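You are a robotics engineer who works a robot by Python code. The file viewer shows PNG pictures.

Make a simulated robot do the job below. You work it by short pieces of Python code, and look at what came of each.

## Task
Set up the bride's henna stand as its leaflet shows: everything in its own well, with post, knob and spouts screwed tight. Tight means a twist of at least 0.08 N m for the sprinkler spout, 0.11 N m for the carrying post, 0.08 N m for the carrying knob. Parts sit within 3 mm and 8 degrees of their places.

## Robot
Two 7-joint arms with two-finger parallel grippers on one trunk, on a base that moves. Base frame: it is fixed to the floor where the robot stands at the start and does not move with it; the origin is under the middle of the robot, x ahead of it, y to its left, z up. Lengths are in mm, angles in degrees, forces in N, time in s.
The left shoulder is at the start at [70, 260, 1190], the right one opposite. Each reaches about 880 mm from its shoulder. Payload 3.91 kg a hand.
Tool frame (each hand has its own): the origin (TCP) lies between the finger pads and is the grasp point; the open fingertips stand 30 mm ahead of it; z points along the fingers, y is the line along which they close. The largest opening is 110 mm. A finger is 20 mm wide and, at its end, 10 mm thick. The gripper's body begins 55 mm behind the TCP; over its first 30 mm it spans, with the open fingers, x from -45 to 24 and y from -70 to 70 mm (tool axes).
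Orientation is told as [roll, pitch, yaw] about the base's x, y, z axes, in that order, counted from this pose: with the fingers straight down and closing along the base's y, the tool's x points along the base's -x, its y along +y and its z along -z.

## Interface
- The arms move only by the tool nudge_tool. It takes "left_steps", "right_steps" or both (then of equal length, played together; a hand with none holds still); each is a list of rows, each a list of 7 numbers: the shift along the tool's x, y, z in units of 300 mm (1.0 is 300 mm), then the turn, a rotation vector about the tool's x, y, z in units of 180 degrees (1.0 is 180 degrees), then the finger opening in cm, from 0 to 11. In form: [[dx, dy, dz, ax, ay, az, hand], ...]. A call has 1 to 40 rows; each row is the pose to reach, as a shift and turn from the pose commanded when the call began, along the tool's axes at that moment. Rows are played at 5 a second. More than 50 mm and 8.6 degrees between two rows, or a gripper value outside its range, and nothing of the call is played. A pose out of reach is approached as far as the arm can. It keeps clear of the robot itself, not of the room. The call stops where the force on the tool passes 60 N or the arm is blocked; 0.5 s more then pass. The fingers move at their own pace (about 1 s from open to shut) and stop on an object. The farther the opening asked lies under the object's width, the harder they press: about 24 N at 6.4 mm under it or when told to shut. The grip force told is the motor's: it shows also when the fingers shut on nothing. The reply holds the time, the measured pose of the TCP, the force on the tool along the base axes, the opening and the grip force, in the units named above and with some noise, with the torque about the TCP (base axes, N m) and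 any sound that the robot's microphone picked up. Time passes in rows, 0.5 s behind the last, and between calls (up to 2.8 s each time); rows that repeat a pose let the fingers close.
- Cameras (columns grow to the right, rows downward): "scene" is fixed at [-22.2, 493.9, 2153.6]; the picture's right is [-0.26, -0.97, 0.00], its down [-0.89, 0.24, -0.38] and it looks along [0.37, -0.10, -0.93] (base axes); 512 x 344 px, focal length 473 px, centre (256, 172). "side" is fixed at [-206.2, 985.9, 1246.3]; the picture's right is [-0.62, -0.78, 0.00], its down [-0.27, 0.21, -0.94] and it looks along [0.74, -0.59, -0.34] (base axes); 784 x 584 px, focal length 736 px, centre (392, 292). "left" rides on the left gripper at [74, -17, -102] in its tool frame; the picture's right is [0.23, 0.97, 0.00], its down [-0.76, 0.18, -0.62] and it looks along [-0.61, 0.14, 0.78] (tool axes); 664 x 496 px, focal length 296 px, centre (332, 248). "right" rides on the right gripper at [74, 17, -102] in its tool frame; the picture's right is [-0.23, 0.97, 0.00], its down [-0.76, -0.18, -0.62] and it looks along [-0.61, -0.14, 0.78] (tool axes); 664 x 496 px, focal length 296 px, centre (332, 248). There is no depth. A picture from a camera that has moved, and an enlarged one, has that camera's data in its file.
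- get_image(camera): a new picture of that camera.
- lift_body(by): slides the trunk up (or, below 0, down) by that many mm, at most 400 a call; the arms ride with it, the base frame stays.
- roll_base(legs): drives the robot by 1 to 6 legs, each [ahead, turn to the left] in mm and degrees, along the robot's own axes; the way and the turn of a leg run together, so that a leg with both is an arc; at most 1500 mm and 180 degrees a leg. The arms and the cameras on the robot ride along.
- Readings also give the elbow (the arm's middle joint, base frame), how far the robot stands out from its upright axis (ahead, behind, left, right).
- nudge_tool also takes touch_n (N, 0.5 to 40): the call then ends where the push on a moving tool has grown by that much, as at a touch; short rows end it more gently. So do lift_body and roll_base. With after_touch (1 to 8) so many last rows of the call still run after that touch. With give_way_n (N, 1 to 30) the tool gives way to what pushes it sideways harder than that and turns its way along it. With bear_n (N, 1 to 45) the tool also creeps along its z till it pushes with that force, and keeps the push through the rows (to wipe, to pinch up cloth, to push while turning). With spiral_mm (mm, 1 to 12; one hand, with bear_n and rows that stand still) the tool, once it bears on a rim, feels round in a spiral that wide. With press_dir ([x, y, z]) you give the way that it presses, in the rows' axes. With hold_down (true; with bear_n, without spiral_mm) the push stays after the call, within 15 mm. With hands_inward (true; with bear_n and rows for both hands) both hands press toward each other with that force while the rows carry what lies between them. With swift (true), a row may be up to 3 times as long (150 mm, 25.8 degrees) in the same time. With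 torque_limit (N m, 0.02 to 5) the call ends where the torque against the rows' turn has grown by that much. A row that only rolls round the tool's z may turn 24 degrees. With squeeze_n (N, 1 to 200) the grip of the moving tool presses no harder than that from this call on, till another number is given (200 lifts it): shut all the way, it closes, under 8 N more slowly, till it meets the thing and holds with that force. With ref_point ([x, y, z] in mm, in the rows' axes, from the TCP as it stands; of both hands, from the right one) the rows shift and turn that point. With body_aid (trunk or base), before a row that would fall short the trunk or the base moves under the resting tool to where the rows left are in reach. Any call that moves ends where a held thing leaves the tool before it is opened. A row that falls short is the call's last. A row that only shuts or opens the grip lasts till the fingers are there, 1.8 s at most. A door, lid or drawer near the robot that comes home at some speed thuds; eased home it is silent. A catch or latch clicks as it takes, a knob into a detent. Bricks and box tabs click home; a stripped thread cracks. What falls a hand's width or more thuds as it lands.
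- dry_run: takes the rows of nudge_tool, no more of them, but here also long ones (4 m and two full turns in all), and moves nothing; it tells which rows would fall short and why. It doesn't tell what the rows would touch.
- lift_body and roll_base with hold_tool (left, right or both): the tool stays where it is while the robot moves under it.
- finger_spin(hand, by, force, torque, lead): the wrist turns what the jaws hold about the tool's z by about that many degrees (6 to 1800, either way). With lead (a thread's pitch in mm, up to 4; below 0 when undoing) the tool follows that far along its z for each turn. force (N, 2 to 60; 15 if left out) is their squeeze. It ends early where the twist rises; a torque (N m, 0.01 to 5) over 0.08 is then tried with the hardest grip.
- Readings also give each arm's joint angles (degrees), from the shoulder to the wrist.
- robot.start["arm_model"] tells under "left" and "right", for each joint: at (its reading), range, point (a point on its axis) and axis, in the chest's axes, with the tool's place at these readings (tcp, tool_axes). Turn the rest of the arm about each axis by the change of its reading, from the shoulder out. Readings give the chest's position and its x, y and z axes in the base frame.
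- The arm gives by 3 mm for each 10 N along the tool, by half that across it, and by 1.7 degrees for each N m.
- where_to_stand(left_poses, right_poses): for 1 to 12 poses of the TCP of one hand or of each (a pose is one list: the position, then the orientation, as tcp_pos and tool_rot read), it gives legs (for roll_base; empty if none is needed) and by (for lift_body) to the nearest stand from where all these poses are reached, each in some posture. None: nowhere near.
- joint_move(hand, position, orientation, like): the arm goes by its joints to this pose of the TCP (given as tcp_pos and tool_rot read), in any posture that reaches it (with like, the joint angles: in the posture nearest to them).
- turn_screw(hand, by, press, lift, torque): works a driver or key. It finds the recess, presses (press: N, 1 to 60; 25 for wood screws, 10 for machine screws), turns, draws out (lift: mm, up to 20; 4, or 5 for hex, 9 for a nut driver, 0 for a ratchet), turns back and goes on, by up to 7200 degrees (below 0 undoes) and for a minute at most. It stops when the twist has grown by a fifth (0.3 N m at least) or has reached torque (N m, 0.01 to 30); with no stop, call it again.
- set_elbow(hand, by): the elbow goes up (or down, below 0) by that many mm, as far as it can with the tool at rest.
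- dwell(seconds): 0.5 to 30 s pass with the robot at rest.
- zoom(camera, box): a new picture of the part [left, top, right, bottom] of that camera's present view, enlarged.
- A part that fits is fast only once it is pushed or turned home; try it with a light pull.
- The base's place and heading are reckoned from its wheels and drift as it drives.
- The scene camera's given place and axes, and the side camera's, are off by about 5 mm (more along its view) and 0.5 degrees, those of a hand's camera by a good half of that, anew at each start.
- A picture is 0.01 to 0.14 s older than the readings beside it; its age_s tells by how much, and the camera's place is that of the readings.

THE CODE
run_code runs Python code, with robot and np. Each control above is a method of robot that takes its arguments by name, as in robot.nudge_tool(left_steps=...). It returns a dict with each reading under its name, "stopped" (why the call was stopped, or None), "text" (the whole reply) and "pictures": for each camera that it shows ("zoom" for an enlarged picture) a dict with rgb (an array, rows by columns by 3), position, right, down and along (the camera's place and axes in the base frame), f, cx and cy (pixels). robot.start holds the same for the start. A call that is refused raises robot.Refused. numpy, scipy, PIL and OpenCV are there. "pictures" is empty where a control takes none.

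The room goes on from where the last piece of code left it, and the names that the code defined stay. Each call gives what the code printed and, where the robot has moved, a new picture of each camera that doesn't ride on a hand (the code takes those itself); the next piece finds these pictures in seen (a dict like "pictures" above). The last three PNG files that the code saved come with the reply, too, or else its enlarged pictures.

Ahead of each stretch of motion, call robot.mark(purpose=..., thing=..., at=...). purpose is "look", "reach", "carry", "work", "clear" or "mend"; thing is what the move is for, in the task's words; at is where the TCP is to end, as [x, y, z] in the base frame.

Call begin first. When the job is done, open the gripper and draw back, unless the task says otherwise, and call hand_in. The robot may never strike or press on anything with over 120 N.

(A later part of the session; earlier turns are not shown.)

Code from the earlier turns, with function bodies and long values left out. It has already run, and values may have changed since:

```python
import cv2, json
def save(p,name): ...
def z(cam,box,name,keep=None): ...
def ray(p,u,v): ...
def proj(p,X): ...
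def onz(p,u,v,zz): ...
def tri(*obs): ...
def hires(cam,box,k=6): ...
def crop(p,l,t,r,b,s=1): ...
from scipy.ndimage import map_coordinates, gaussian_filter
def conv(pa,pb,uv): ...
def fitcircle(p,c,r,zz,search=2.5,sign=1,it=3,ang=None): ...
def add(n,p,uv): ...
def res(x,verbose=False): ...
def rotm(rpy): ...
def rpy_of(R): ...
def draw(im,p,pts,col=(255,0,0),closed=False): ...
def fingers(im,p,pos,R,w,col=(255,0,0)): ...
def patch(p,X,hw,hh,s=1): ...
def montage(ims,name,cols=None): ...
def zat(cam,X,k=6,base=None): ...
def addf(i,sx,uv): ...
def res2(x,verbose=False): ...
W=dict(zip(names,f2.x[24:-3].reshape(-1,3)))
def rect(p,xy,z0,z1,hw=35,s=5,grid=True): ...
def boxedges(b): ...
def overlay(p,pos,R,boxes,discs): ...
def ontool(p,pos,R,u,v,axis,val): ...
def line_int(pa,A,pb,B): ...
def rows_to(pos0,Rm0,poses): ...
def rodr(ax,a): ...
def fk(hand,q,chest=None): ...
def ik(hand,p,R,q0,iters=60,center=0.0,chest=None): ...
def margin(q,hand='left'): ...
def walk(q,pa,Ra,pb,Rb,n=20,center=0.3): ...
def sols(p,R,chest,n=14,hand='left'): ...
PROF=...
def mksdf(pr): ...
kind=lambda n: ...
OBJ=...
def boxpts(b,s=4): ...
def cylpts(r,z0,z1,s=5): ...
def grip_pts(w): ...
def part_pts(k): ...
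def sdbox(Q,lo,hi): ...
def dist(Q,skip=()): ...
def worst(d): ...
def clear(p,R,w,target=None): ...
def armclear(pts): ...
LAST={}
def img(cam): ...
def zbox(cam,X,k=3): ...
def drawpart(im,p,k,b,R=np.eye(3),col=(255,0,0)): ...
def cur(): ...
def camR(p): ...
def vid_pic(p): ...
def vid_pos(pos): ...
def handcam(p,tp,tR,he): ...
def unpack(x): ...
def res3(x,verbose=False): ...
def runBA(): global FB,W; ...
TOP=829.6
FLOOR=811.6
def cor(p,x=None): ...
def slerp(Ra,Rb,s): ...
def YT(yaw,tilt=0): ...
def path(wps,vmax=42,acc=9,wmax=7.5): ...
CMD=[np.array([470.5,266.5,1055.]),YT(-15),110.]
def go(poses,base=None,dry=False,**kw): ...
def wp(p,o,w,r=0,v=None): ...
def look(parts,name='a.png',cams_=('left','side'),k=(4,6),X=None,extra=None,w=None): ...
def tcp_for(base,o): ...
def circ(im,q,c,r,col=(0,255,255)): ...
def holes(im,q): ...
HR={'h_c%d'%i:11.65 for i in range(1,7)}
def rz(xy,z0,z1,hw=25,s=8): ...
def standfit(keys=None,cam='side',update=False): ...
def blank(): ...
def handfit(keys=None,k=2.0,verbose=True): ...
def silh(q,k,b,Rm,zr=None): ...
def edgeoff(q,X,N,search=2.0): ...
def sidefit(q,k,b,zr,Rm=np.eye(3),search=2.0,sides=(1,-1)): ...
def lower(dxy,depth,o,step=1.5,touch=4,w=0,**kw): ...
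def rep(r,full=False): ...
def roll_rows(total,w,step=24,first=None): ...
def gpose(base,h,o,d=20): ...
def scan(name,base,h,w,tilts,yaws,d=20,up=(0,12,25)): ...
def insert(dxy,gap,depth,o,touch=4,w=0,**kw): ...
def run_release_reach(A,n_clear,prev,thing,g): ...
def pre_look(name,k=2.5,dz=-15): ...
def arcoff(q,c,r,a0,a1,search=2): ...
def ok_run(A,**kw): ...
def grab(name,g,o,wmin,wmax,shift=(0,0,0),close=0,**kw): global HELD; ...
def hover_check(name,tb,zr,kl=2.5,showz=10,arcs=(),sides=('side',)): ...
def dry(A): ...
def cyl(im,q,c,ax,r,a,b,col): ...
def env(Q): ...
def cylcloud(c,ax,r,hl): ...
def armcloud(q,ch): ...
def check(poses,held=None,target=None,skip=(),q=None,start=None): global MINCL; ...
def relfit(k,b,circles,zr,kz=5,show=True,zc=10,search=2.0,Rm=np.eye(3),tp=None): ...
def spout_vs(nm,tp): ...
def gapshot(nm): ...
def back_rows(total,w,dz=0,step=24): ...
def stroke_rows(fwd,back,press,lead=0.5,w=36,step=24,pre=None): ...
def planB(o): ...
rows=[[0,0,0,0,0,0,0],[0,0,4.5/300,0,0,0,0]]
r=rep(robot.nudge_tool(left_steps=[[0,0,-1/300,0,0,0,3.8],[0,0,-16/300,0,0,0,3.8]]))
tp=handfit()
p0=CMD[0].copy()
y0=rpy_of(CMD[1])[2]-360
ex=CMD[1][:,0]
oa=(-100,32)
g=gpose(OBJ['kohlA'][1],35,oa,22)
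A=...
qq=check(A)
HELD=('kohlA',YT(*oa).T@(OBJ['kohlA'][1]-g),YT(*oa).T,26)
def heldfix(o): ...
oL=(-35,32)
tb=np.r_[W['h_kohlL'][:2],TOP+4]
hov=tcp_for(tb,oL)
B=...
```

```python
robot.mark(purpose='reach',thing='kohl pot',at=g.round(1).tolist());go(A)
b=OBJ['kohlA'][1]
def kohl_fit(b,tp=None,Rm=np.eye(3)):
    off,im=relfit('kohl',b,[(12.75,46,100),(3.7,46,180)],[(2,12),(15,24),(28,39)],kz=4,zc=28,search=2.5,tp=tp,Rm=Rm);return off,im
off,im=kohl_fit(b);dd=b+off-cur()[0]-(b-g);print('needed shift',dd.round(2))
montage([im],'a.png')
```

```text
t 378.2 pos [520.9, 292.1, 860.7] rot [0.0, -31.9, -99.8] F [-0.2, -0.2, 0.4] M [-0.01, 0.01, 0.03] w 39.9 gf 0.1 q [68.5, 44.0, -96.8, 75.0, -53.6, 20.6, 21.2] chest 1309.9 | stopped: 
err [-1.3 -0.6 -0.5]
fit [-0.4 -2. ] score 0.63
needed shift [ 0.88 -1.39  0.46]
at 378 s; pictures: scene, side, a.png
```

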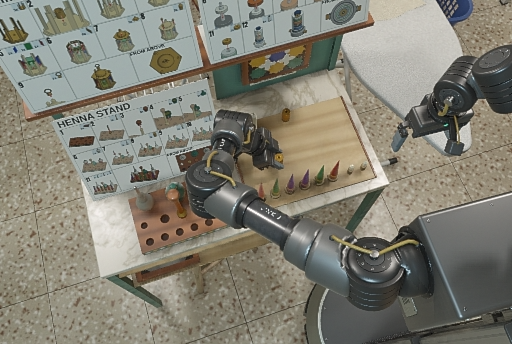

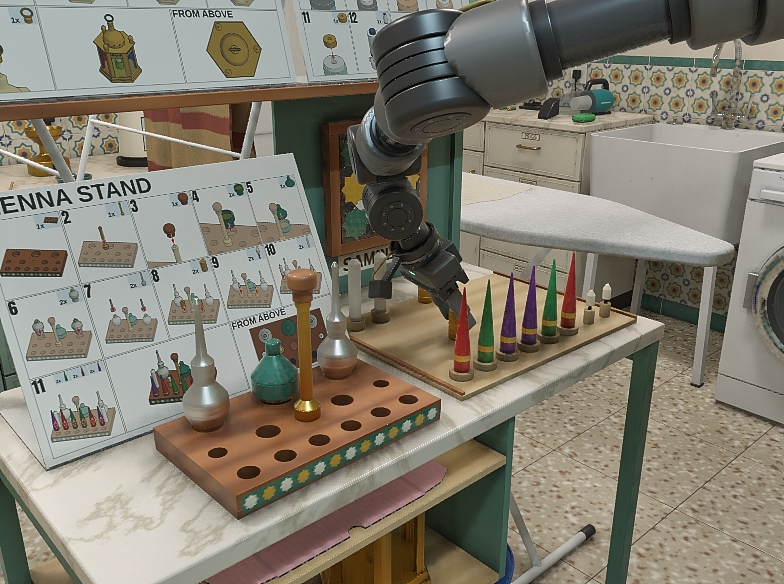

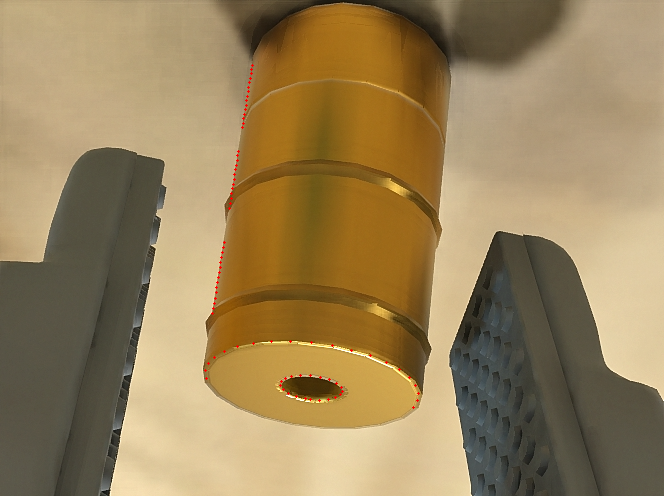

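```python
def occluded(o,X,tp,R,w):
    oo=R.T@(o-tp);D=(X-tp)@R-oo;m=np.zeros(len(X),bool)
    for b in[((-11,11),(w/2-0.5,w/2+12),(0,31)),((-11,11),(-w/2-12,-w/2+0.5),(0,31)),((-12,12),(w/2-0.5,w/2+19),(-55,0)),((-12,12),(-w/2-19,-w/2+0.5),(-55,0)),((-25,25),(-57,57),(-102,-54))]:
        lo=np.array([a[0] for a in b]);hi=np.array([a[1] for a in b]);t1=(lo-oo)/D;t2=(hi-oo)/D
        tn=np.minimum(t1,t2).max(1);tf=np.maximum(t1,t2).min(1);m|=(tn<tf)&(tn<1)&(tf>0)
    return m
def fit3(k,b,Rm,circles,zr,views,tp,search=2.5,prior=1.2):
    R=cur()[1];w=LAST['left_grip_width']+1.5;sets=[]
    for q in views:
        X=[];Tn=[];d=Rm.T@(q['position']-b);az=np.arctan2(d[1],d[0])
        for r,zz,half in circles:
            for t in az+np.radians(np.linspace(-half,half,max(12,int(r*half/30)))):
                X.append(b+Rm@[r*np.cos(t),r*np.sin(t),zz]);Tn.append(Rm@[-np.sin(t),np.cos(t),0])
        for a in silh(q,k,b,Rm,zr):
            rad_=a[1]-Rm[:,2]*(a[1]@Rm[:,2]);X.append(a[0]);Tn.append(np.cross(a[1],np.cross(Rm[:,2],rad_)))
        X=np.array(X);Tn=np.array(Tn);Tn/=np.linalg.norm(Tn,axis=1)[:,None];uv=proj(q,X);h_,w_=q['rgb'].shape[:2]
        ok=~occluded(q['position'],X,tp,R,w)&(uv[:,0]>5)&(uv[:,1]>5)&(uv[:,0]<w_-5)&(uv[:,1]<h_-5);X=X[ok];Tn=Tn[ok];uv=uv[ok]
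        if len(X)<5:sets.append(None);continue
        t2=proj(q,X+Tn*0.1)-uv;t2/=np.linalg.norm(t2,axis=1)[:,None];n=np.stack([-t2[:,1],t2[:,0]],1)
        J=np.stack([((proj(q,X+e*0.1)-uv)*n).sum(1)*10 for e in np.eye(3)],1)
        s=np.arange(-40,40.1,0.5);g=gaussian_filter(np.log(q['rgb'].astype(np.float32)+12),(1.2,1.2,0));P_=uv[:,None]+n[:,None]*s[None,:,None]
        v=np.stack([map_coordinates(g[...,c],[P_[...,1]-.5,P_[...,0]-.5],order=1,mode='nearest') for c in range(3)],-1)
        G=np.linalg.norm(np.gradient(v,axis=1),axis=2);G=G/(G+0.025);sets.append((X,J,G))
    def score(D):
        sc_=-0.02*(D**2).sum(1)/prior**2/2
        for S_ in sets:
            if S_ is None:continue
            X,J,G=S_;j=np.clip(np.round((D@J.T+40)*2).astype(int),0,160);sc_=sc_+G[np.arange(len(G))[None,:],j].mean(1)
        return sc_
    a=np.arange(-search,search+.01,0.25);D=np.stack(np.meshgrid(a,a,a,indexing='ij'),-1).reshape(-1,3);d=D[score(D).argmax()]
    a=np.arange(-.3,.31,0.1);D=d+np.stack(np.meshgrid(a,a,a,indexing='ij'),-1).reshape(-1,3);sc_=score(D);d=D[sc_.argmax()]
    ims=[]
    for q,S_ in zip(views,sets):
        im=cv2.convertScaleAbs(q['rgb'],alpha=1.25)
        if S_ is not None:
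            for x in proj(q,S_[0]+d):cv2.circle(im,(int(x[0]),int(x[1])),1,(255,0,255),-1)
        ims.append(im)
    return d,ims,round(float(sc_.max()),2)
FEAT={'kohl':([(12.75,46,170),(3.7,46,180),(12.75,0,70)],[(2,12),(15,24),(28,39)]),
      'stick':([(6.4,30,70),(6.4,46,60)],[(3,29),(31,45),(47,53)]),
      'cand':([(9.3,0,70)],[(2,100)]),
      'cone':([(10.8,0,70),(10.85,25.3,70),(10.85,33.7,70)],[(2,33),(36,110)])}
PROF['kohl']=[(12.75,0),(12.75,46)]
def hover3(name,tb,zc=15,kl=2.5,hole=None):
    tp=handfit();R=cur()[1];hb=tp+R@HELD[1];k=OBJ[name][0];Rh=R@HELD[2]
    ql=zat('left',tb+[0,0,zc],kl);ql['tp']=tp;ql=cor(ql);qs=cor(zat('side',tb+[0,0,zc],6))
    d,ims,s=fit3(k,hb,Rh,*FEAT[k],[ql,qs],tp)
    e=hb+d-tb;print('by hand',(hb-tb).round(2),'fit',d.round(2),'score',s,'=> error',e.round(2))
    for im,q in zip(ims,(ql,qs)):
        if hole:circ(im,q,*hole)
    montage([ims[0],ims[1][44:540,150:634]],'a.png');return e
yt=YT(*oa)[:,1]
grab('kohlA',g,oa,22,28,shift=yt*1.0+[0,0,0.3])
robot.mark(purpose='carry',thing='kohl pot',at=(hov-[0,0,22]).round(1).tolist());go(B)
e=hover3('kohlA',tb,hole=(W['h_kohlL'],13.6))
```

```text
t 379.2 pos [522.0, 291.4, 859.5] rot [0.1, -31.8, -99.8] F [0.1, 0.5, -0.7] M [0.0, 0.03, 0.01] w 24.8 gf 24.2 q [68.6, 43.8, -96.9, 74.7, -53.8, 20.7, 21.2] chest 1309.9 | stopped: 
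err [-1.2 -1.1 -2. ]
t 383.6 pos [418.8, 658.0, 888.4] rot [0.5, -31.9, -35.1] F [-0.5, 0.3, -0.1] M [-0.03, -0.02, -0.01] w 24.8 gf 24.0 q [54.6, 82.8, -95.0, 73.2, -23.8, 26.5, 55.7] chest 1309.9 | stopped: 
err [ 1.2 -0.5  1.1]
true tcp [418.23 657.7  887.92] vs cmd [ 0.62 -0.79  0.66] ['c2', 'c3', 'c4', 'c5', 'candL']
by hand [ 0.79 -0.38  0.65] fit [ 1.05 -0.4   0.6 ] score 1.28 => error [ 1.84 -0.78  1.25]
at 384 s; pictures: scene, side, a.png
```

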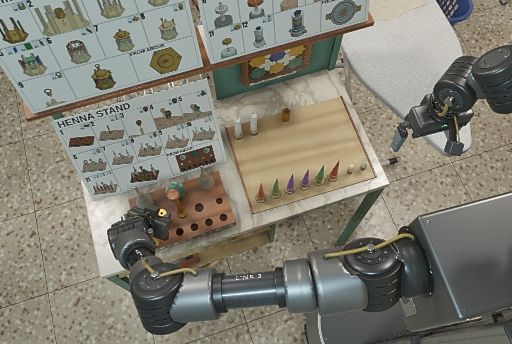

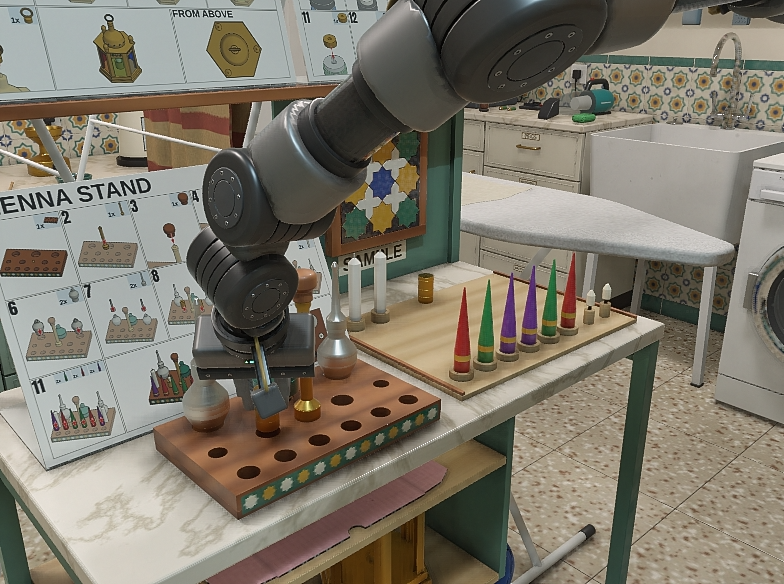

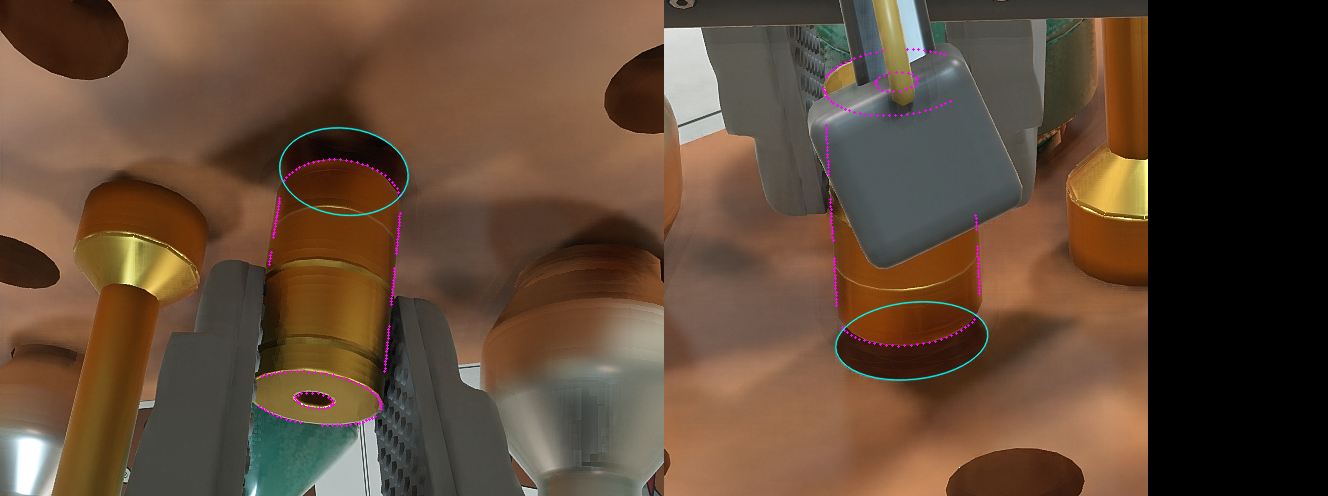

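```python
qc=zat('scene',tb+[0,0,30],6);q=patch(qc,tb+[0,0,30],60,60,4);im=cv2.convertScaleAbs(q['rgb'],alpha=1.3);i0=im.copy()
for r_,zz in((12.75,45.8),(3.7,45.8),(12.75,0)):circ(im,q,tb+[0,0,1.5+zz],r_,(255,0,0))
for k in('h_kohlL','h_c2','h_c3'):circ(im,q,W[k],HR[k])
montage([i0,im],'a.png')
```

```text
at 384 s; pictures: a.png
```

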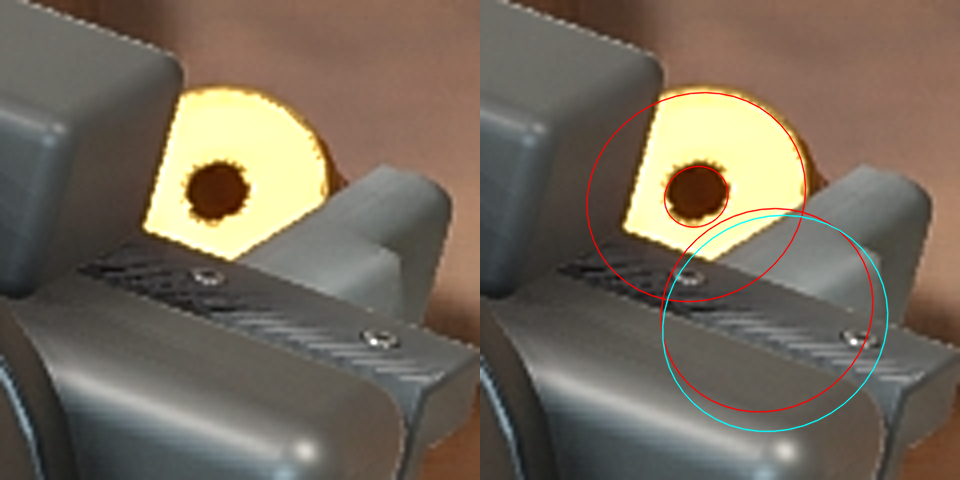

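```python
r=insert(np.array([-0.8,0.45]),5,18,oL)
print('base z est',(cur()[0]+cur()[1]@HELD[1])[2]+1.2)
OBJ['kohlA']=('kohl',np.r_[W['h_kohlL'][:2],FLOOR])
p0=CMD[0].copy();zt=YT(*oL)[:,2]
ob2=(15,32);g=gpose(OBJ['kohlB'][1],35,ob2,22)
A=path([wp(p0,oL,36),wp(p0-zt*30+[0,0,8],oL,36,15,22),wp([345,640,950],(-30,32),38,40),wp([370,430,1010],(-10,32),40,70),wp([560,230,960],ob2,40,70),wp(g-YT(*ob2)[:,2]*40,ob2,40,15),wp(g,ob2,40,0,14)])
qq=check(A);dry(A);blank()
```

```text
t 386.1 pos [419.1, 658.7, 866.1] rot [0.3, -31.7, -35.2] F [-1.2, 0.8, -1.1] M [0.01, 0.02, -0.03] w 24.8 gf 24.3 q [51.3, 80.4, -95.5, 69.9, -20.0, 27.6, 56.4] chest 1309.9 | stopped: stopped in row 10 (left hand): the force on the tool changed by as much as was asked; the commanded pose now l
went down 21.2 of 23
base z est 813.5832381124021
23 rows; near: {'fing-stand': (11.6, 0), 'fing-kohlA': (5.0, 0), 'ik-14': (np.float64(-5.2), 14), 'ik-15': (np.float64(-8.3), 15), 'fing-kohlB': (7.0, 20)} ; joint margin 0 q end [ 54.  23. -67.  73. -54. -57. 124.]
dry: left hand would fall short: row 15, 16 (row 15: joint 5, 7 at its end (1 is at the shoulder); short by 11.0 mm and 1.0 degrees; another posture of the arm reaches the last pose; with body_aid the robot looks for a place from which the rows are in reach)
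at 386 s; pictures: scene, side, a.png
```

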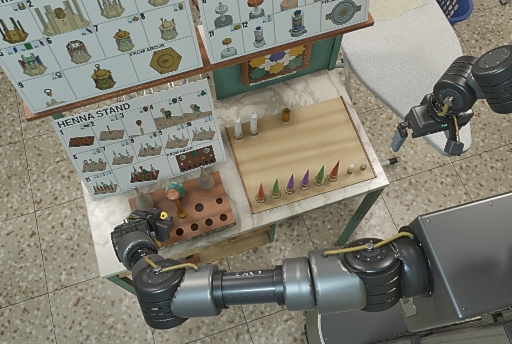

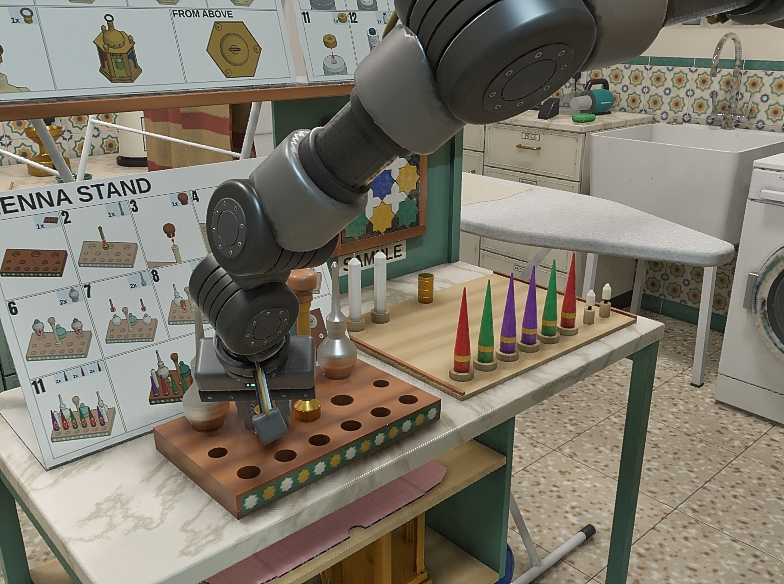

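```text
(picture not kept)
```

```python
ob2=(-8,32);g=gpose(OBJ['kohlB'][1],35,ob2,22)
A=path([wp(p0,oL,36),wp(p0-zt*30+[0,0,8],oL,36,15,22),wp([350,640,945],(-35,32),38,40),wp([395,440,1000],(-35,30),40,70),wp([570,250,965],(-20,32),40,70),wp(g-YT(*ob2)[:,2]*40,ob2,40,15),wp(g,ob2,40,0,14)])
qq=check(A);dry(A)
HELD_=('kohlB',YT(*ob2).T@(OBJ['kohlB'][1]-g),YT(*ob2).T,26)
oR=(33,32);tb=np.r_[W['h_kohlR'][:2],TOP+4];hov=tb-YT(*oR)@HELD_[1]
B=path([wp(g,ob2,0),wp(g+[0,0,35],ob2,0,20,24),wp([570,260,985],(-15,32),0,60),wp([430,430,1005],(0,32),0,60),wp(hov+[-35,-35,55],oR,0,35),wp(hov+[0,0,20],oR,0,14,22),wp(hov,oR,0,0,10)])
check(B,held=HELD_,skip=('tray',),q=qq,start=(g,YT(*ob2),0));blank()
```

```text
23 rows; near: {'fing-stand': (11.3, 0), 'fing-kohlA': (5.0, 0), 'fing-kohlB': (7.0, 20)} ; joint margin 18 q end [ 57.  30. -76.  78. -45. -40. 103.]
dry: every row is in reach
20 rows; near: {'held-stand': (4.0, 19)} ; joint margin 13 q end [ 44.  78. -79. 111. -38. -46. 137.]
at 386 s; pictures: scene, side, a.png
```

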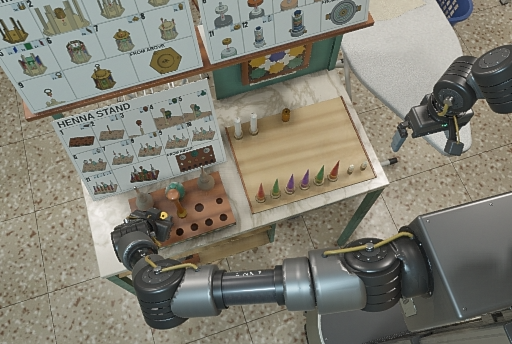

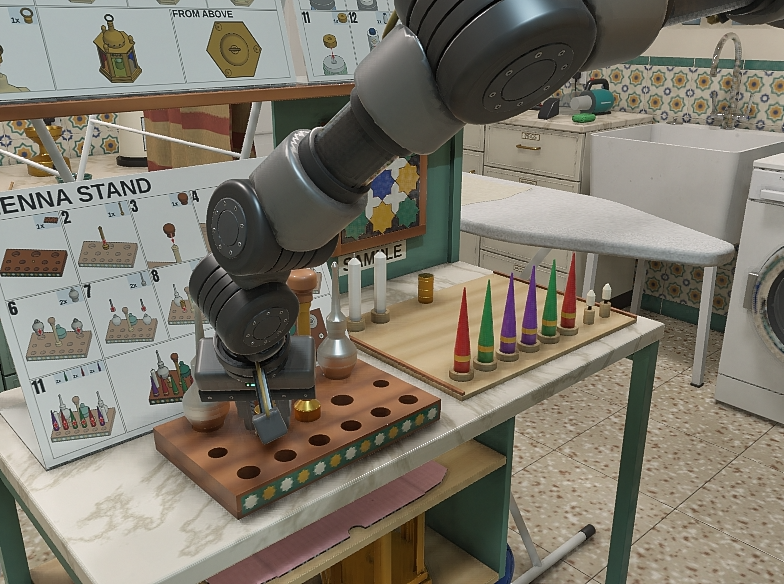

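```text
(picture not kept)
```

```python
def prefit(name,g,zc=25,kz=3):
    b=OBJ[name][1];k=OBJ[name][0];p,R=cur();ql=cor(zat('left',b+[0,0,zc],kz))
    d,ims,s=fit3(k,b,np.eye(3),*FEAT[k],[ql],p,search=3)
    dd=(b+d-p)-(b-g);lat=float(dd@R[:,1]);print('part vs planned (tool axes)',(R.T@dd).round(2),'score',s);return lat,ims[0]
def release(thing,w,o):
    robot.mark(purpose='clear',thing=thing,at=CMD[0].round(1).tolist());go([(CMD[0].copy(),YT(*o),w)])
release('kohl pot',36,oL)
robot.mark(purpose='reach',thing='kohl pot',at=g.round(1).tolist());go(A)
lat,im=prefit('kohlB',g)
montage([im,rz(W['h_kohlL'],815,875,25,8)],'a.png')
```

```text
t 386.9 pos [419.2, 658.8, 866.0] rot [0.3, -31.8, -35.2] F [0.1, -0.6, -0.5] M [0.0, 0.01, 0.02] w 35.8 gf 0.0 q [51.3, 80.3, -95.4, 69.8, -20.0, 27.7, 56.4] chest 1309.9 | stopped: 
err [ 1.7 -0.1 -0.1]
t 391.8 pos [652.7, 217.2, 858.2] rot [0.5, -31.7, -8.3] F [-0.3, -0.2, 0.2] M [0.01, 0.04, 0.02] w 39.6 gf 0.1 q [61.6, 30.3, -85.4, 77.4, -41.9, -36.5, 108.9] chest 1312.4 | stopped: 
err [-0.5 -1.1 -3. ]
part vs planned (tool axes) [-2.49  0.99 -3.28] score 0.71
at 392 s; pictures: scene, side, a.png
```

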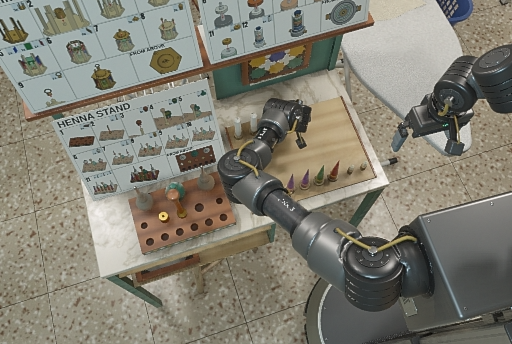

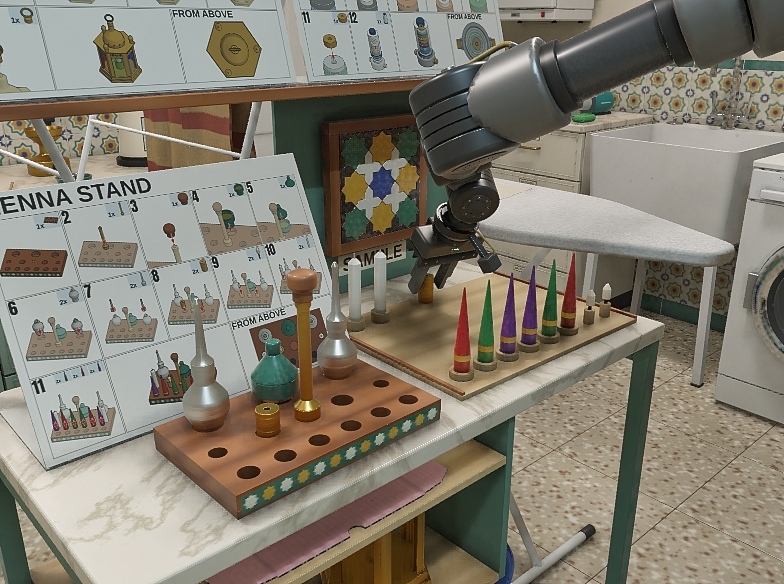

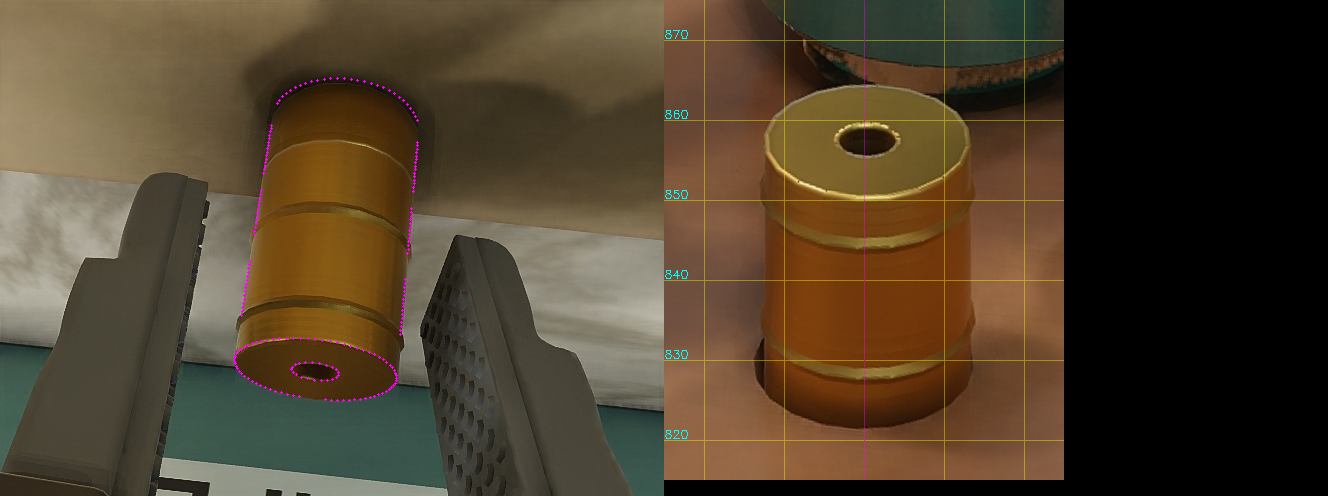

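```python
FEAT['kohl']=([(12.7,45.8,170),(3.7,45.8,180),(12.0,0,60)],[(2,12),(15,24),(28,39)])
def hover3(name,tb,zc=15,kl=2.5,hole=None,use=('side','scene'),zs=None,search=3):
    tp=handfit();R=cur()[1];hb=tp+R@HELD[1];k=OBJ[name][0];Rh=R@HELD[2]
    ql=zat('left',tb+[0,0,zc],kl);ql['tp']=tp;V=[cor(ql)]
    for c in use:
        q=zat(c,tb+[0,0,zc if zs is None else zs],6);V.append(cor(q) if c=='side' else patch(q,tb+[0,0,zc if zs is None else zs],80,110,2))
    d,ims,s=fit3(k,hb,Rh,*FEAT[k],V,tp,search=search)
    e=hb+d-tb;print('by hand',(hb-tb).round(2),'fit',d.round(2),'score',s,'=> error',e.round(2))
    out=[]
    for im,q,c in zip(ims,V,('left',)+tuple(use)):
        if hole:circ(im,q,*hole)
        out.append(im[:,132:532] if c=='left' else im[44:540,192:592] if c=='side' else im)
    montage(out,'a.png');return e
grab('kohlB',g,ob2,22,28,shift=YT(*ob2)[:,1]*lat+[0,0,2.5])
CMD[1]=rotm([0.4,-31.75,-8.25])
robot.mark(purpose='carry',thing='kohl pot',at=(hov-[0,0,22]).round(1).tolist());go(B)
e=hover3('kohlB',tb,hole=(W['h_kohlR'],13.6),zs=25)
```

```text
t 392.7 pos [653.4, 218.7, 860.4] rot [0.3, -31.8, -8.3] F [-0.3, 0.1, -0.2] M [0.04, 0.03, 0.01] w 23.6 gf 24.1 q [61.7, 30.5, -85.2, 77.6, -42.2, -36.5, 109.0] chest 1312.4 | stopped: 
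err [ 0.1 -0.6 -3.3]
t 397.0 pos [425.9, 541.9, 885.8] rot [-0.3, -32.0, 33.3] F [0.1, -0.6, -0.4] M [-0.01, 0.03, 0.01] w 23.6 gf 23.7 q [50.8, 77.7, -87.9, 110.7, -35.4, -45.6, 137.8] chest 1309.1 | stopped: 
err [ 0.6  0.1 -1.5]
true tcp [426.   542.98 885.99] vs cmd [ 0.67  1.18 -1.27] ['c2', 'c3', 'c4', 'c5', 'candR', 'kohlR']
by hand [ 0.78  1.   -1.27] fit [0.55 0.15 2.05] score 2.06 => error [1.33 1.15 0.78]
at 397 s; pictures: scene, side, a.png
```

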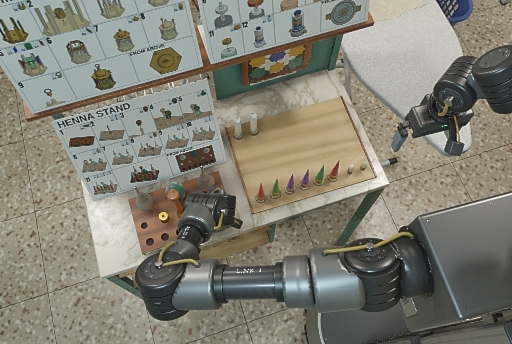

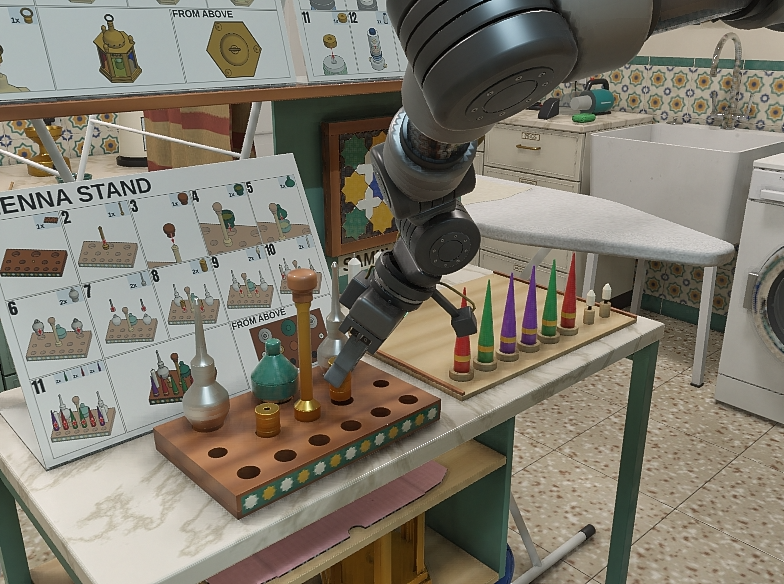

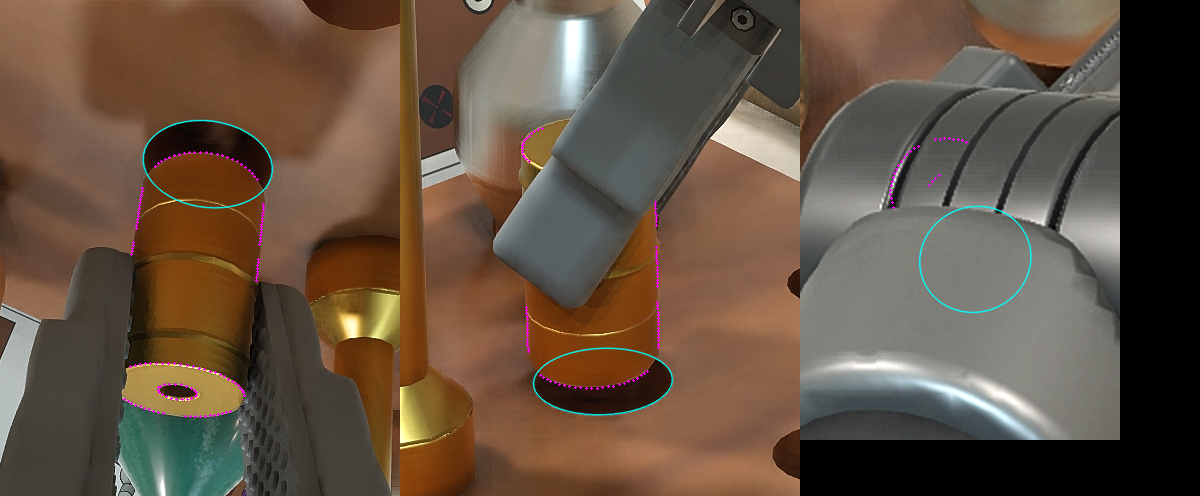

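```python
e=hover3('kohlB',tb,hole=(W['h_kohlR'],13.6),use=('side',))
assert np.abs(e[:2]).max()<2.5
r=insert(-e[:2],4+e[2],18,oR)
OBJ['kohlB']=('kohl',np.r_[W['h_kohlR'][:2],FLOOR])
for n in('stickA','stickB'):print(n);scan(n,OBJ[n][1],39,26,(25,32,40),range(-60,31,15),d=23)
for k in('h_kohlL','h_kohlR'):print(k);scan('stickA',np.r_[W[k][:2],FLOOR+16],39,24,(25,32,40),range(-45,46,15),d=23,up=(0,18,36))
blank()
```

```text
true tcp [426.01 542.99 885.98] vs cmd [ 0.67  1.18 -1.27] ['c2', 'c3', 'c4', 'c5', 'candR', 'kohlR']
by hand [ 0.78  1.   -1.27] fit [0.55 0.1  2.1 ] score 1.57 => error [1.33 1.1  0.83]
t 399.3 pos [424.5, 541.4, 863.3] rot [-0.3, -32.0, 33.2] F [1.2, -0.7, 0.2] M [-0.01, -0.04, -0.02] w 23.6 gf 23.6 q [48.1, 76.2, -88.9, 108.3, -30.0, -45.9, 134.9] chest 1309.1 | stopped: stopped in row 9 (left hand): the force on the tool changed by as much as was asked; the commanded pose now li
went down 24.0 of 22.82705381034907
stickA
tilt 25: -60:-2(red2) -45:-2(red2) -30:-1(red2) -15:-0(red2) 0:7(red2) 15:9(ring_) 30:5(stick) 
tilt 32: -60:-3(red2) -45:-1(red2) -30:-0(red2) -15:3(red2) 0:8(ring_) 15:8(ring_) 30:4(stick) 
tilt 40: -60:-5(red2) -45:-2(red2) -30:0(red2) -15:7(ring_) 0:7(ring_) 15:7(ring_) 30:3(stick) 
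stickB
tilt 25: -60:9(ring_) -45:9(ring_) -30:4(stick) -15:9(stick) 0:9(ring_) 15:9(ring_) 30:9(ring_) 
tilt 32: -60:3(red2) -45:6(stick) -30:2(stick) -15:8(ring_) 0:8(ring_) 15:8(ring_) 30:8(ring_) 
tilt 40: -60:-1(red2) -45:2(stick) -30:1(stick) -15:7(ring_) 0:7(ring_) 15:7(ring_) 30:7(ring_) 
h_kohlL
tilt 25: -45:-0(kohlA) -30:-0(kohlA) -15:-0(kohlA) 0:-1(knob) 15:-12(knob) 30:-13(knob) 45:-12(knob) 
tilt 32: -45:-0(kohlA) -30:-0(kohlA) -15:-0(kohlA) 0:-0(kohlA) 15:-2(knob) 30:-12(knob) 45:-12(knob) 
tilt 40: -45:-1(kohlA) -30:-1(kohlA) -15:-1(kohlA) 0:-1(kohlA) 15:-1(kohlA) 30:-3(knob) 45:-9(knob) 
h_kohlR
tilt 25: -45:-12(knob) -30:-13(knob) -15:-12(knob) 0:-8(knob) 15:-0(kohlB) 30:-0(kohlB) 45:-0(kohlB) 
tilt 32: -45:-12(knob) -30:-12(knob) -15:-9(knob) 0:-0(kohlB) 15:-0(kohlB) 30:-0(kohlB) 45:-0(kohlB) 
tilt 40: -45:-14(knob) -30:-8(knob) -15:-1(kohlB) 0:-1(kohlB) 15:-1(kohlB) 30:-1(kohlB) 45:-1(kohlB)
at 399 s; pictures: scene, side, a.png
```

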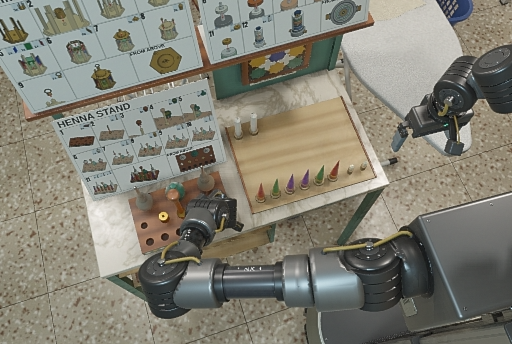

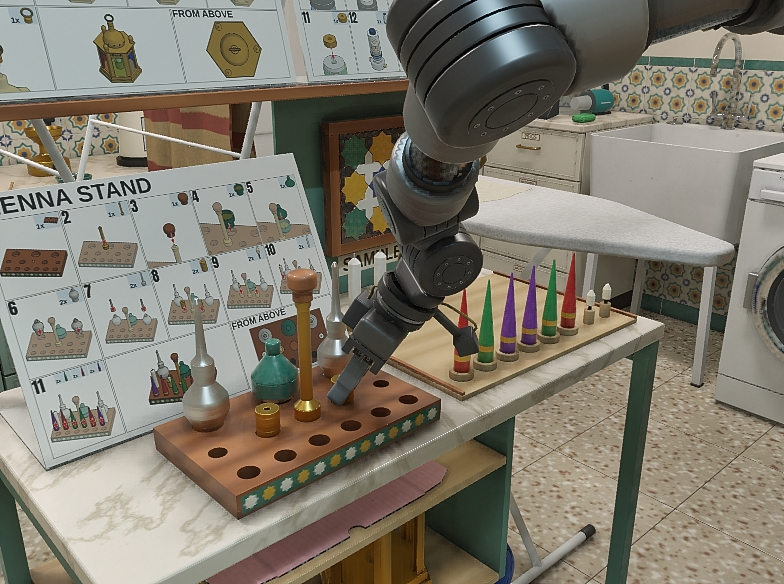

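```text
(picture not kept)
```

```python
def gstick(b,o):return np.array(b,float)+[0,0,41]-YT(*o)@[2.5,0,24.5]
ch=np.array([.4,.2,1309])
for n in('stickB','stickA'):
    for t in(25,32):
        s=''
        for y in(-20,-10,0,10):
            o=(y,t);g=gstick(OBJ[n][1],o);zt=YT(*o)[:,2]
            cs=[clear(g+u,YT(*o),24,n) for u in(np.zeros(3),-zt*20,np.array([0,0,20.]),np.array([0,0,40.]))]
            so=sols(g,YT(*o),ch,3)
            s+=' | %d: body %s fing %s marg %s'%(y,min(c['body'] for c in cs),min(c['fing'] for c in cs),round(so[0][0]) if so else None)
        print(n,t,s)
blank()
```

```text
stickB 25  | -20: body (31.8, 'red2') fing (9.7, 'stickA') marg 22 | -10: body (37.7, 'red2') fing (12.0, 'ring_stickB') marg None | 0: body (40.9, 'red2') fing (12.0, 'ring_stickB') marg 15 | 10: body (45.4, 'red2') fing (12.0, 'ring_stickB') marg 11
stickB 32  | -20: body (31.9, 'red2') fing (9.1, 'stickA') marg 29 | -10: body (38.0, 'red2') fing (11.3, 'ring_stickB') marg 24 | 0: body (43.2, 'red2') fing (11.3, 'ring_stickB') marg 19 | 10: body (51.1, 'red2') fing (11.3, 'ring_stickB') marg 13
stickA 25  | -20: body (-0.9, 'red2') fing (10.6, 'stickB') marg 22 | -10: body (0.9, 'red2') fing (12.0, 'ring_stickA') marg 20 | 0: body (6.1, 'red2') fing (12.0, 'ring_stickA') marg 16 | 10: body (15.5, 'red2') fing (12.0, 'ring_stickA') marg 13
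stickA 32  | -20: body (-0.1, 'red2') fing (10.6, 'stickB') marg 25 | -10: body (6.9, 'red2') fing (11.3, 'ring_stickA') marg 26 | 0: body (15.8, 'red2') fing (11.3, 'ring_stickA') marg 21 | 10: body (25.8, 'red2') fing (11.3, 'ring_stickA') marg 15
at 399 s; pictures: a.png
```

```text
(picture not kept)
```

```python
p0=CMD[0].copy();zt=YT(*oR)[:,2]
o1=(-15,32);g=gstick(OBJ['stickB'][1],o1)
def planA(p0,g,o1,ostart,w0):
    zt=YT(*ostart)[:,2]
    return path([wp(p0,ostart,w0),wp(p0-zt*30+[0,0,10],ostart,w0,15,22),wp([405,470,985],((ostart[0]+o1[0])/2,32),30,50),wp([440,330,1000],o1,26,50),wp(g+[0,20,125],o1,24,50),wp(g+[0,0,35],o1,24,10,25),wp(g,o1,24,0,12)])
A=planA(p0,g,o1,oR,36);qq=check(A);dry(A)
HELD_=('stickB',YT(*o1).T@(OBJ['stickB'][1]-g),YT(*o1).T,13)
tb=OBJ['kohlA'][1]+[0,0,45.8+4];hov=tb-YT(*oL)@HELD_[1]
B=path([wp(g,o1,0),wp(g+[0,0,30],o1,0,4,15),wp(g+[4,10,150],o1,0,50),wp([425,400,1015],(-25,32),0,60),wp([365,580,975],oL,0,40),wp(hov+[-25,10,25],oL,0,22),wp(hov+[0,0,14],oL,0,10,20),wp(hov,oL,0,0,9)])
check(B,held=HELD_,skip=('tray','ring_stickB'),q=qq,start=(g,YT(*o1),0));blank()
```

```text
23 rows; near: {'fing-stand': (8.8, 0), 'fing-post': (10.3, 0), 'fing-kohlB': (5.0, 0), 'ik-12': (np.float64(-4.7), 12), 'ik-13': (np.float64(-17.5), 13), 'ik-14': (np.float64(-29.7), 14), 'ik-15': (np.float64(-38.5), 15), 'ik-16': (np.float64(-34.4), 16), 'ik-17': (np.float64(-27.3), 17), 'ik-18': (np.float64(-19.7), 18), 'ik-19': (np.float64(-13.5), 19), 'fing-stickB': (5.6, 21), 'ik-20': (np.float64(-8.7), 20), 'ik-21': (np.float64(-4.2), 21), 'fing-stickA': (10.9, 22), 'fing-ring_stickB': (11.3, 22), 'ik-22': (np.float64(-2.1), 22)} ; joint margin 0 q end [ 60.  10. -97. 110. -84. -64. 172.]
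dry: left hand would fall short: row 13, 14, 15, 16, 17, 18, 19, 20, 21, 22, 23 (row 13: joint 3, 7 at its end (1 is at the shoulder); short by 9.0 mm and 0.0 degrees; another posture of the arm reaches the last pose; with body_aid the robot looks for a place from which the rows are in reach)
25 rows; near: {'ik-0': (np.float64(-4.7), 0), 'ik-1': (np.float64(-10.3), 1), 'ik-2': (np.float64(-16.5), 2), 'ik-3': (np.float64(-24.8), 3), 'ik-4': (np.float64(-34.8), 4), 'ik-5': (np.float64(-43.1), 5), 'ik-6': (np.float64(-39.0), 6), 'ik-7': (np.float64(-27.7), 7), 'ik-8': (np.float64(-14.2), 8), 'held-kohlA': (4.0, 24)} ; joint margin 0 q end [ 55.  86. -89.  77. -32.  26.  54.]
at 399 s; pictures: scene, side, a.png
```

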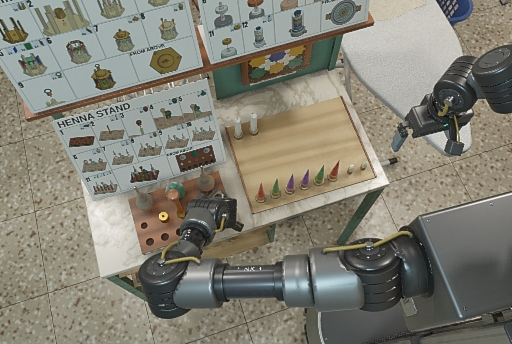

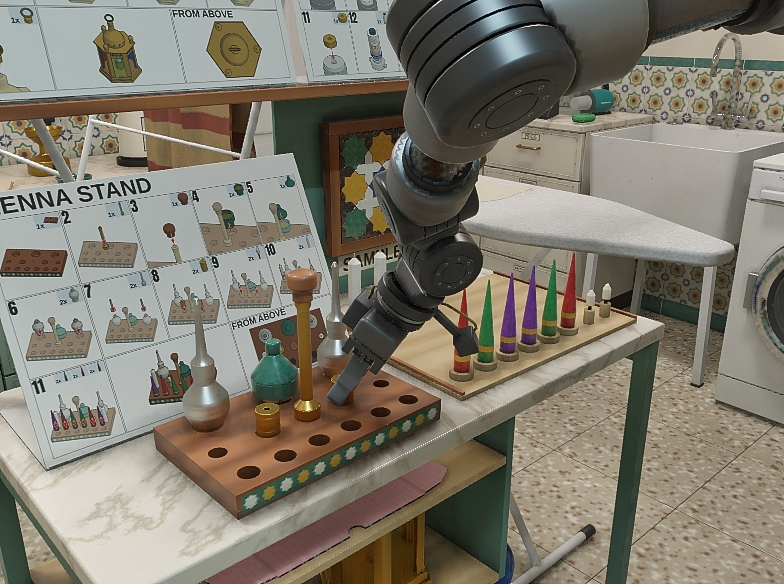

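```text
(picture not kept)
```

```python
print([clear(p0+[0,0,u],YT(*oR),36,'kohlB') for u in(0,25,50,75,100)])
def with_chest(h,f):
    old=LAST['chest position'];LAST['chest position']=[old[0],old[1],h]
    try:return f()
    finally:LAST['chest position']=old
UP=105;p1=p0+[0,0,UP]
for ym in(-15,-35):
    A=path([wp(p1,oR,36),wp([415,470,990],(10,32),30,40),wp([440,330,995],(ym,32),26,50),wp(g+[0,20,125],((ym+o1[0])/2,32),24,50),wp(g+[0,0,35],o1,24,10,25),wp(g,o1,24,0,12)])
    qq=with_chest(1309+UP,lambda:check(A));dry([(a[0]-[0,0,UP],a[1],a[2]) for a in A])
    with_chest(1309+UP,lambda:check(B,held=HELD_,skip=('tray','ring_stickB'),q=qq,start=(g,YT(*o1),0)))
blank()
```

```text
[{'body': (26.0, 'post'), 'fing': (3.0, 'stand'), 'own': 59.6}, {'body': (24.3, 'post'), 'fing': (14.5, 'post'), 'own': 80.9}, {'body': (17.1, 'knob'), 'fing': (14.5, 'post'), 'own': 102.3}, {'body': (20.2, 'knob'), 'fing': (14.5, 'post'), 'own': 124.7}, {'body': (38.0, 'knob'), 'fing': (14.5, 'post'), 'own': 148.0}]
22 rows; near: {'ik-14': (np.float64(-3.2), 14), 'fing-stickB': (5.6, 20), 'fing-stickA': (10.9, 21), 'fing-ring_stickB': (11.3, 21)} ; joint margin 0 q end [ 43.  18. -97.  97. -24. -68. 108.]
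dry: left hand would fall short: row 15 (row 15: joint 5, 7 at its end (1 is at the shoulder); short by 13.0 mm and 0.0 degrees; another posture of the arm reaches the last pose; with body_aid the robot looks for a place from which the rows are in reach)
25 rows; near: {'ik-15': (np.float64(-19.3), 15), 'ik-16': (np.float64(-33.6), 16), 'ik-17': (np.float64(-37.2), 17), 'ik-18': (np.float64(-22.5), 18), 'held-kohlA': (4.0, 24)} ; joint margin 0 q end [  33.   20.   82.   63.   -2. -100. -110.]
24 rows; near: {'fing-stickB': (5.6, 22), 'fing-stickA': (10.9, 23), 'fing-ring_stickB': (11.3, 23)} ; joint margin 12 q end [ 43.  19. -96.  97. -23. -68. 106.]
dry: every row is in reach
25 rows; near: {'ik-15': (np.float64(-19.3), 15), 'ik-16': (np.float64(-33.6), 16), 'ik-17': (np.float64(-37.2), 17), 'ik-18': (np.float64(-22.5), 18), 'held-kohlA': (4.0, 24)} ; joint margin 0 q end [  33.   20.   82.   63.   -2. -100. -110.]
at 399 s; pictures: scene, side, a.png
```

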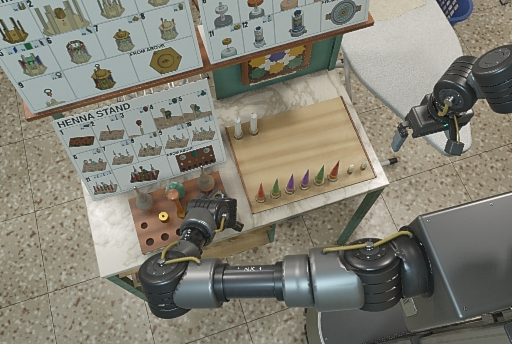

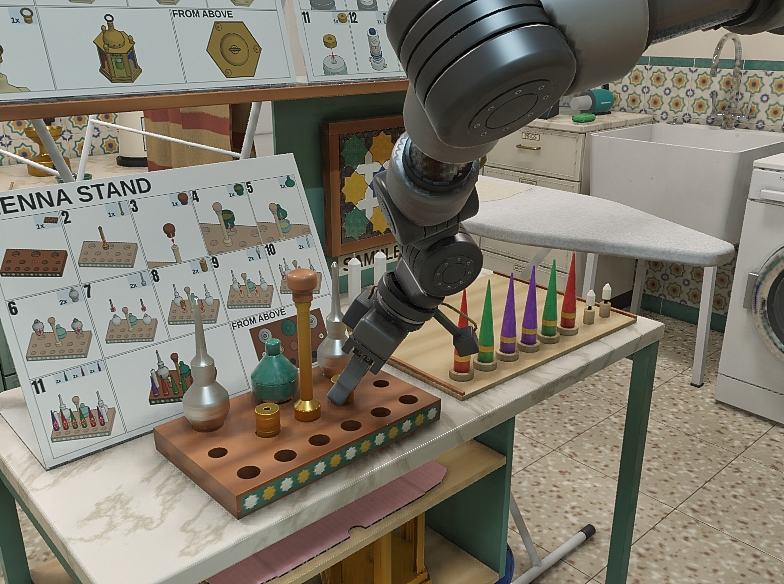

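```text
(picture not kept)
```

```python
B=path([wp(g,o1,0),wp(g+[0,0,30],o1,0,4,15),wp(g+[4,10,150],(-25,32),0,50),wp([435,400,1010],(-35,32),0,60),wp([365,580,975],oL,0,40),wp(hov+[-25,10,25],oL,0,22),wp(hov+[0,0,14],oL,0,10,20),wp(hov,oL,0,0,9)])
both=(A[1::2]+B[::1])[:40]
assert dry([(a[0]-[0,0,UP],a[1],a[2]) for a in both])
release('kohl pot',36,oR)
robot.mark(purpose='reach',thing='kohl stick',at=g.round(1).tolist())
r=rep(robot.lift_body(by=UP));CMD[0]=CMD[0]+[0,0,UP]
tp=handfit();CMD[0]=(CMD[0]+tp)/2;CMD[1]=rotm([-0.3,-32,33.2])
assert dry(A);go(A)
lat,im=prefit('stickB',g,zc=38,kz=4)
montage([im,rz(W['h_kohlR'],815,875,25,8)],'a.png')
```

```text
dry: every row is in reach
t 400.1 pos [424.0, 541.0, 863.4] rot [-0.3, -32.0, 33.3] F [-0.6, -0.3, -0.3] M [0.0, -0.01, -0.01] w 36.3 gf 0.1 q [48.1, 76.2, -88.8, 108.5, -30.1, -46.0, 135.0] chest 1309.1 | stopped: 
err [-0.2  0.1  0.1]
t 402.0 pos [423.1, 541.4, 966.4] rot [-0.3, -32.0, 33.2] F [-0.5, 0.3, -0.3] M [-0.03, 0.0, -0.02] w 36.3 gf 0.0 q [48.0, 76.1, -89.0, 108.2, -29.8, -45.9, 134.8] chest 1416.2 | stopped: 
true tcp [423.73 541.3  966.96] vs cmd [-0.42  0.39 -1.34] ['c1', 'c2', 'c3', 'c4', 'candL']
dry: every row is in reach
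t 407.3 pos [427.6, 38.9, 869.3] rot [0.3, -32.0, -15.1] F [-0.5, -0.2, 0.0] M [-0.03, -0.01, -0.03] w 24.9 gf 0.0 q [55.2, 12.9, -112.8, 96.0, -33.4, -63.7, 132.8] chest 1416.1 | stopped: 
err [ 0.4  0.2 -1.3]
part vs planned (tool axes) [-0.17 -0.38 -0.43] score 0.51
at 407 s; pictures: scene, side, a.png
```

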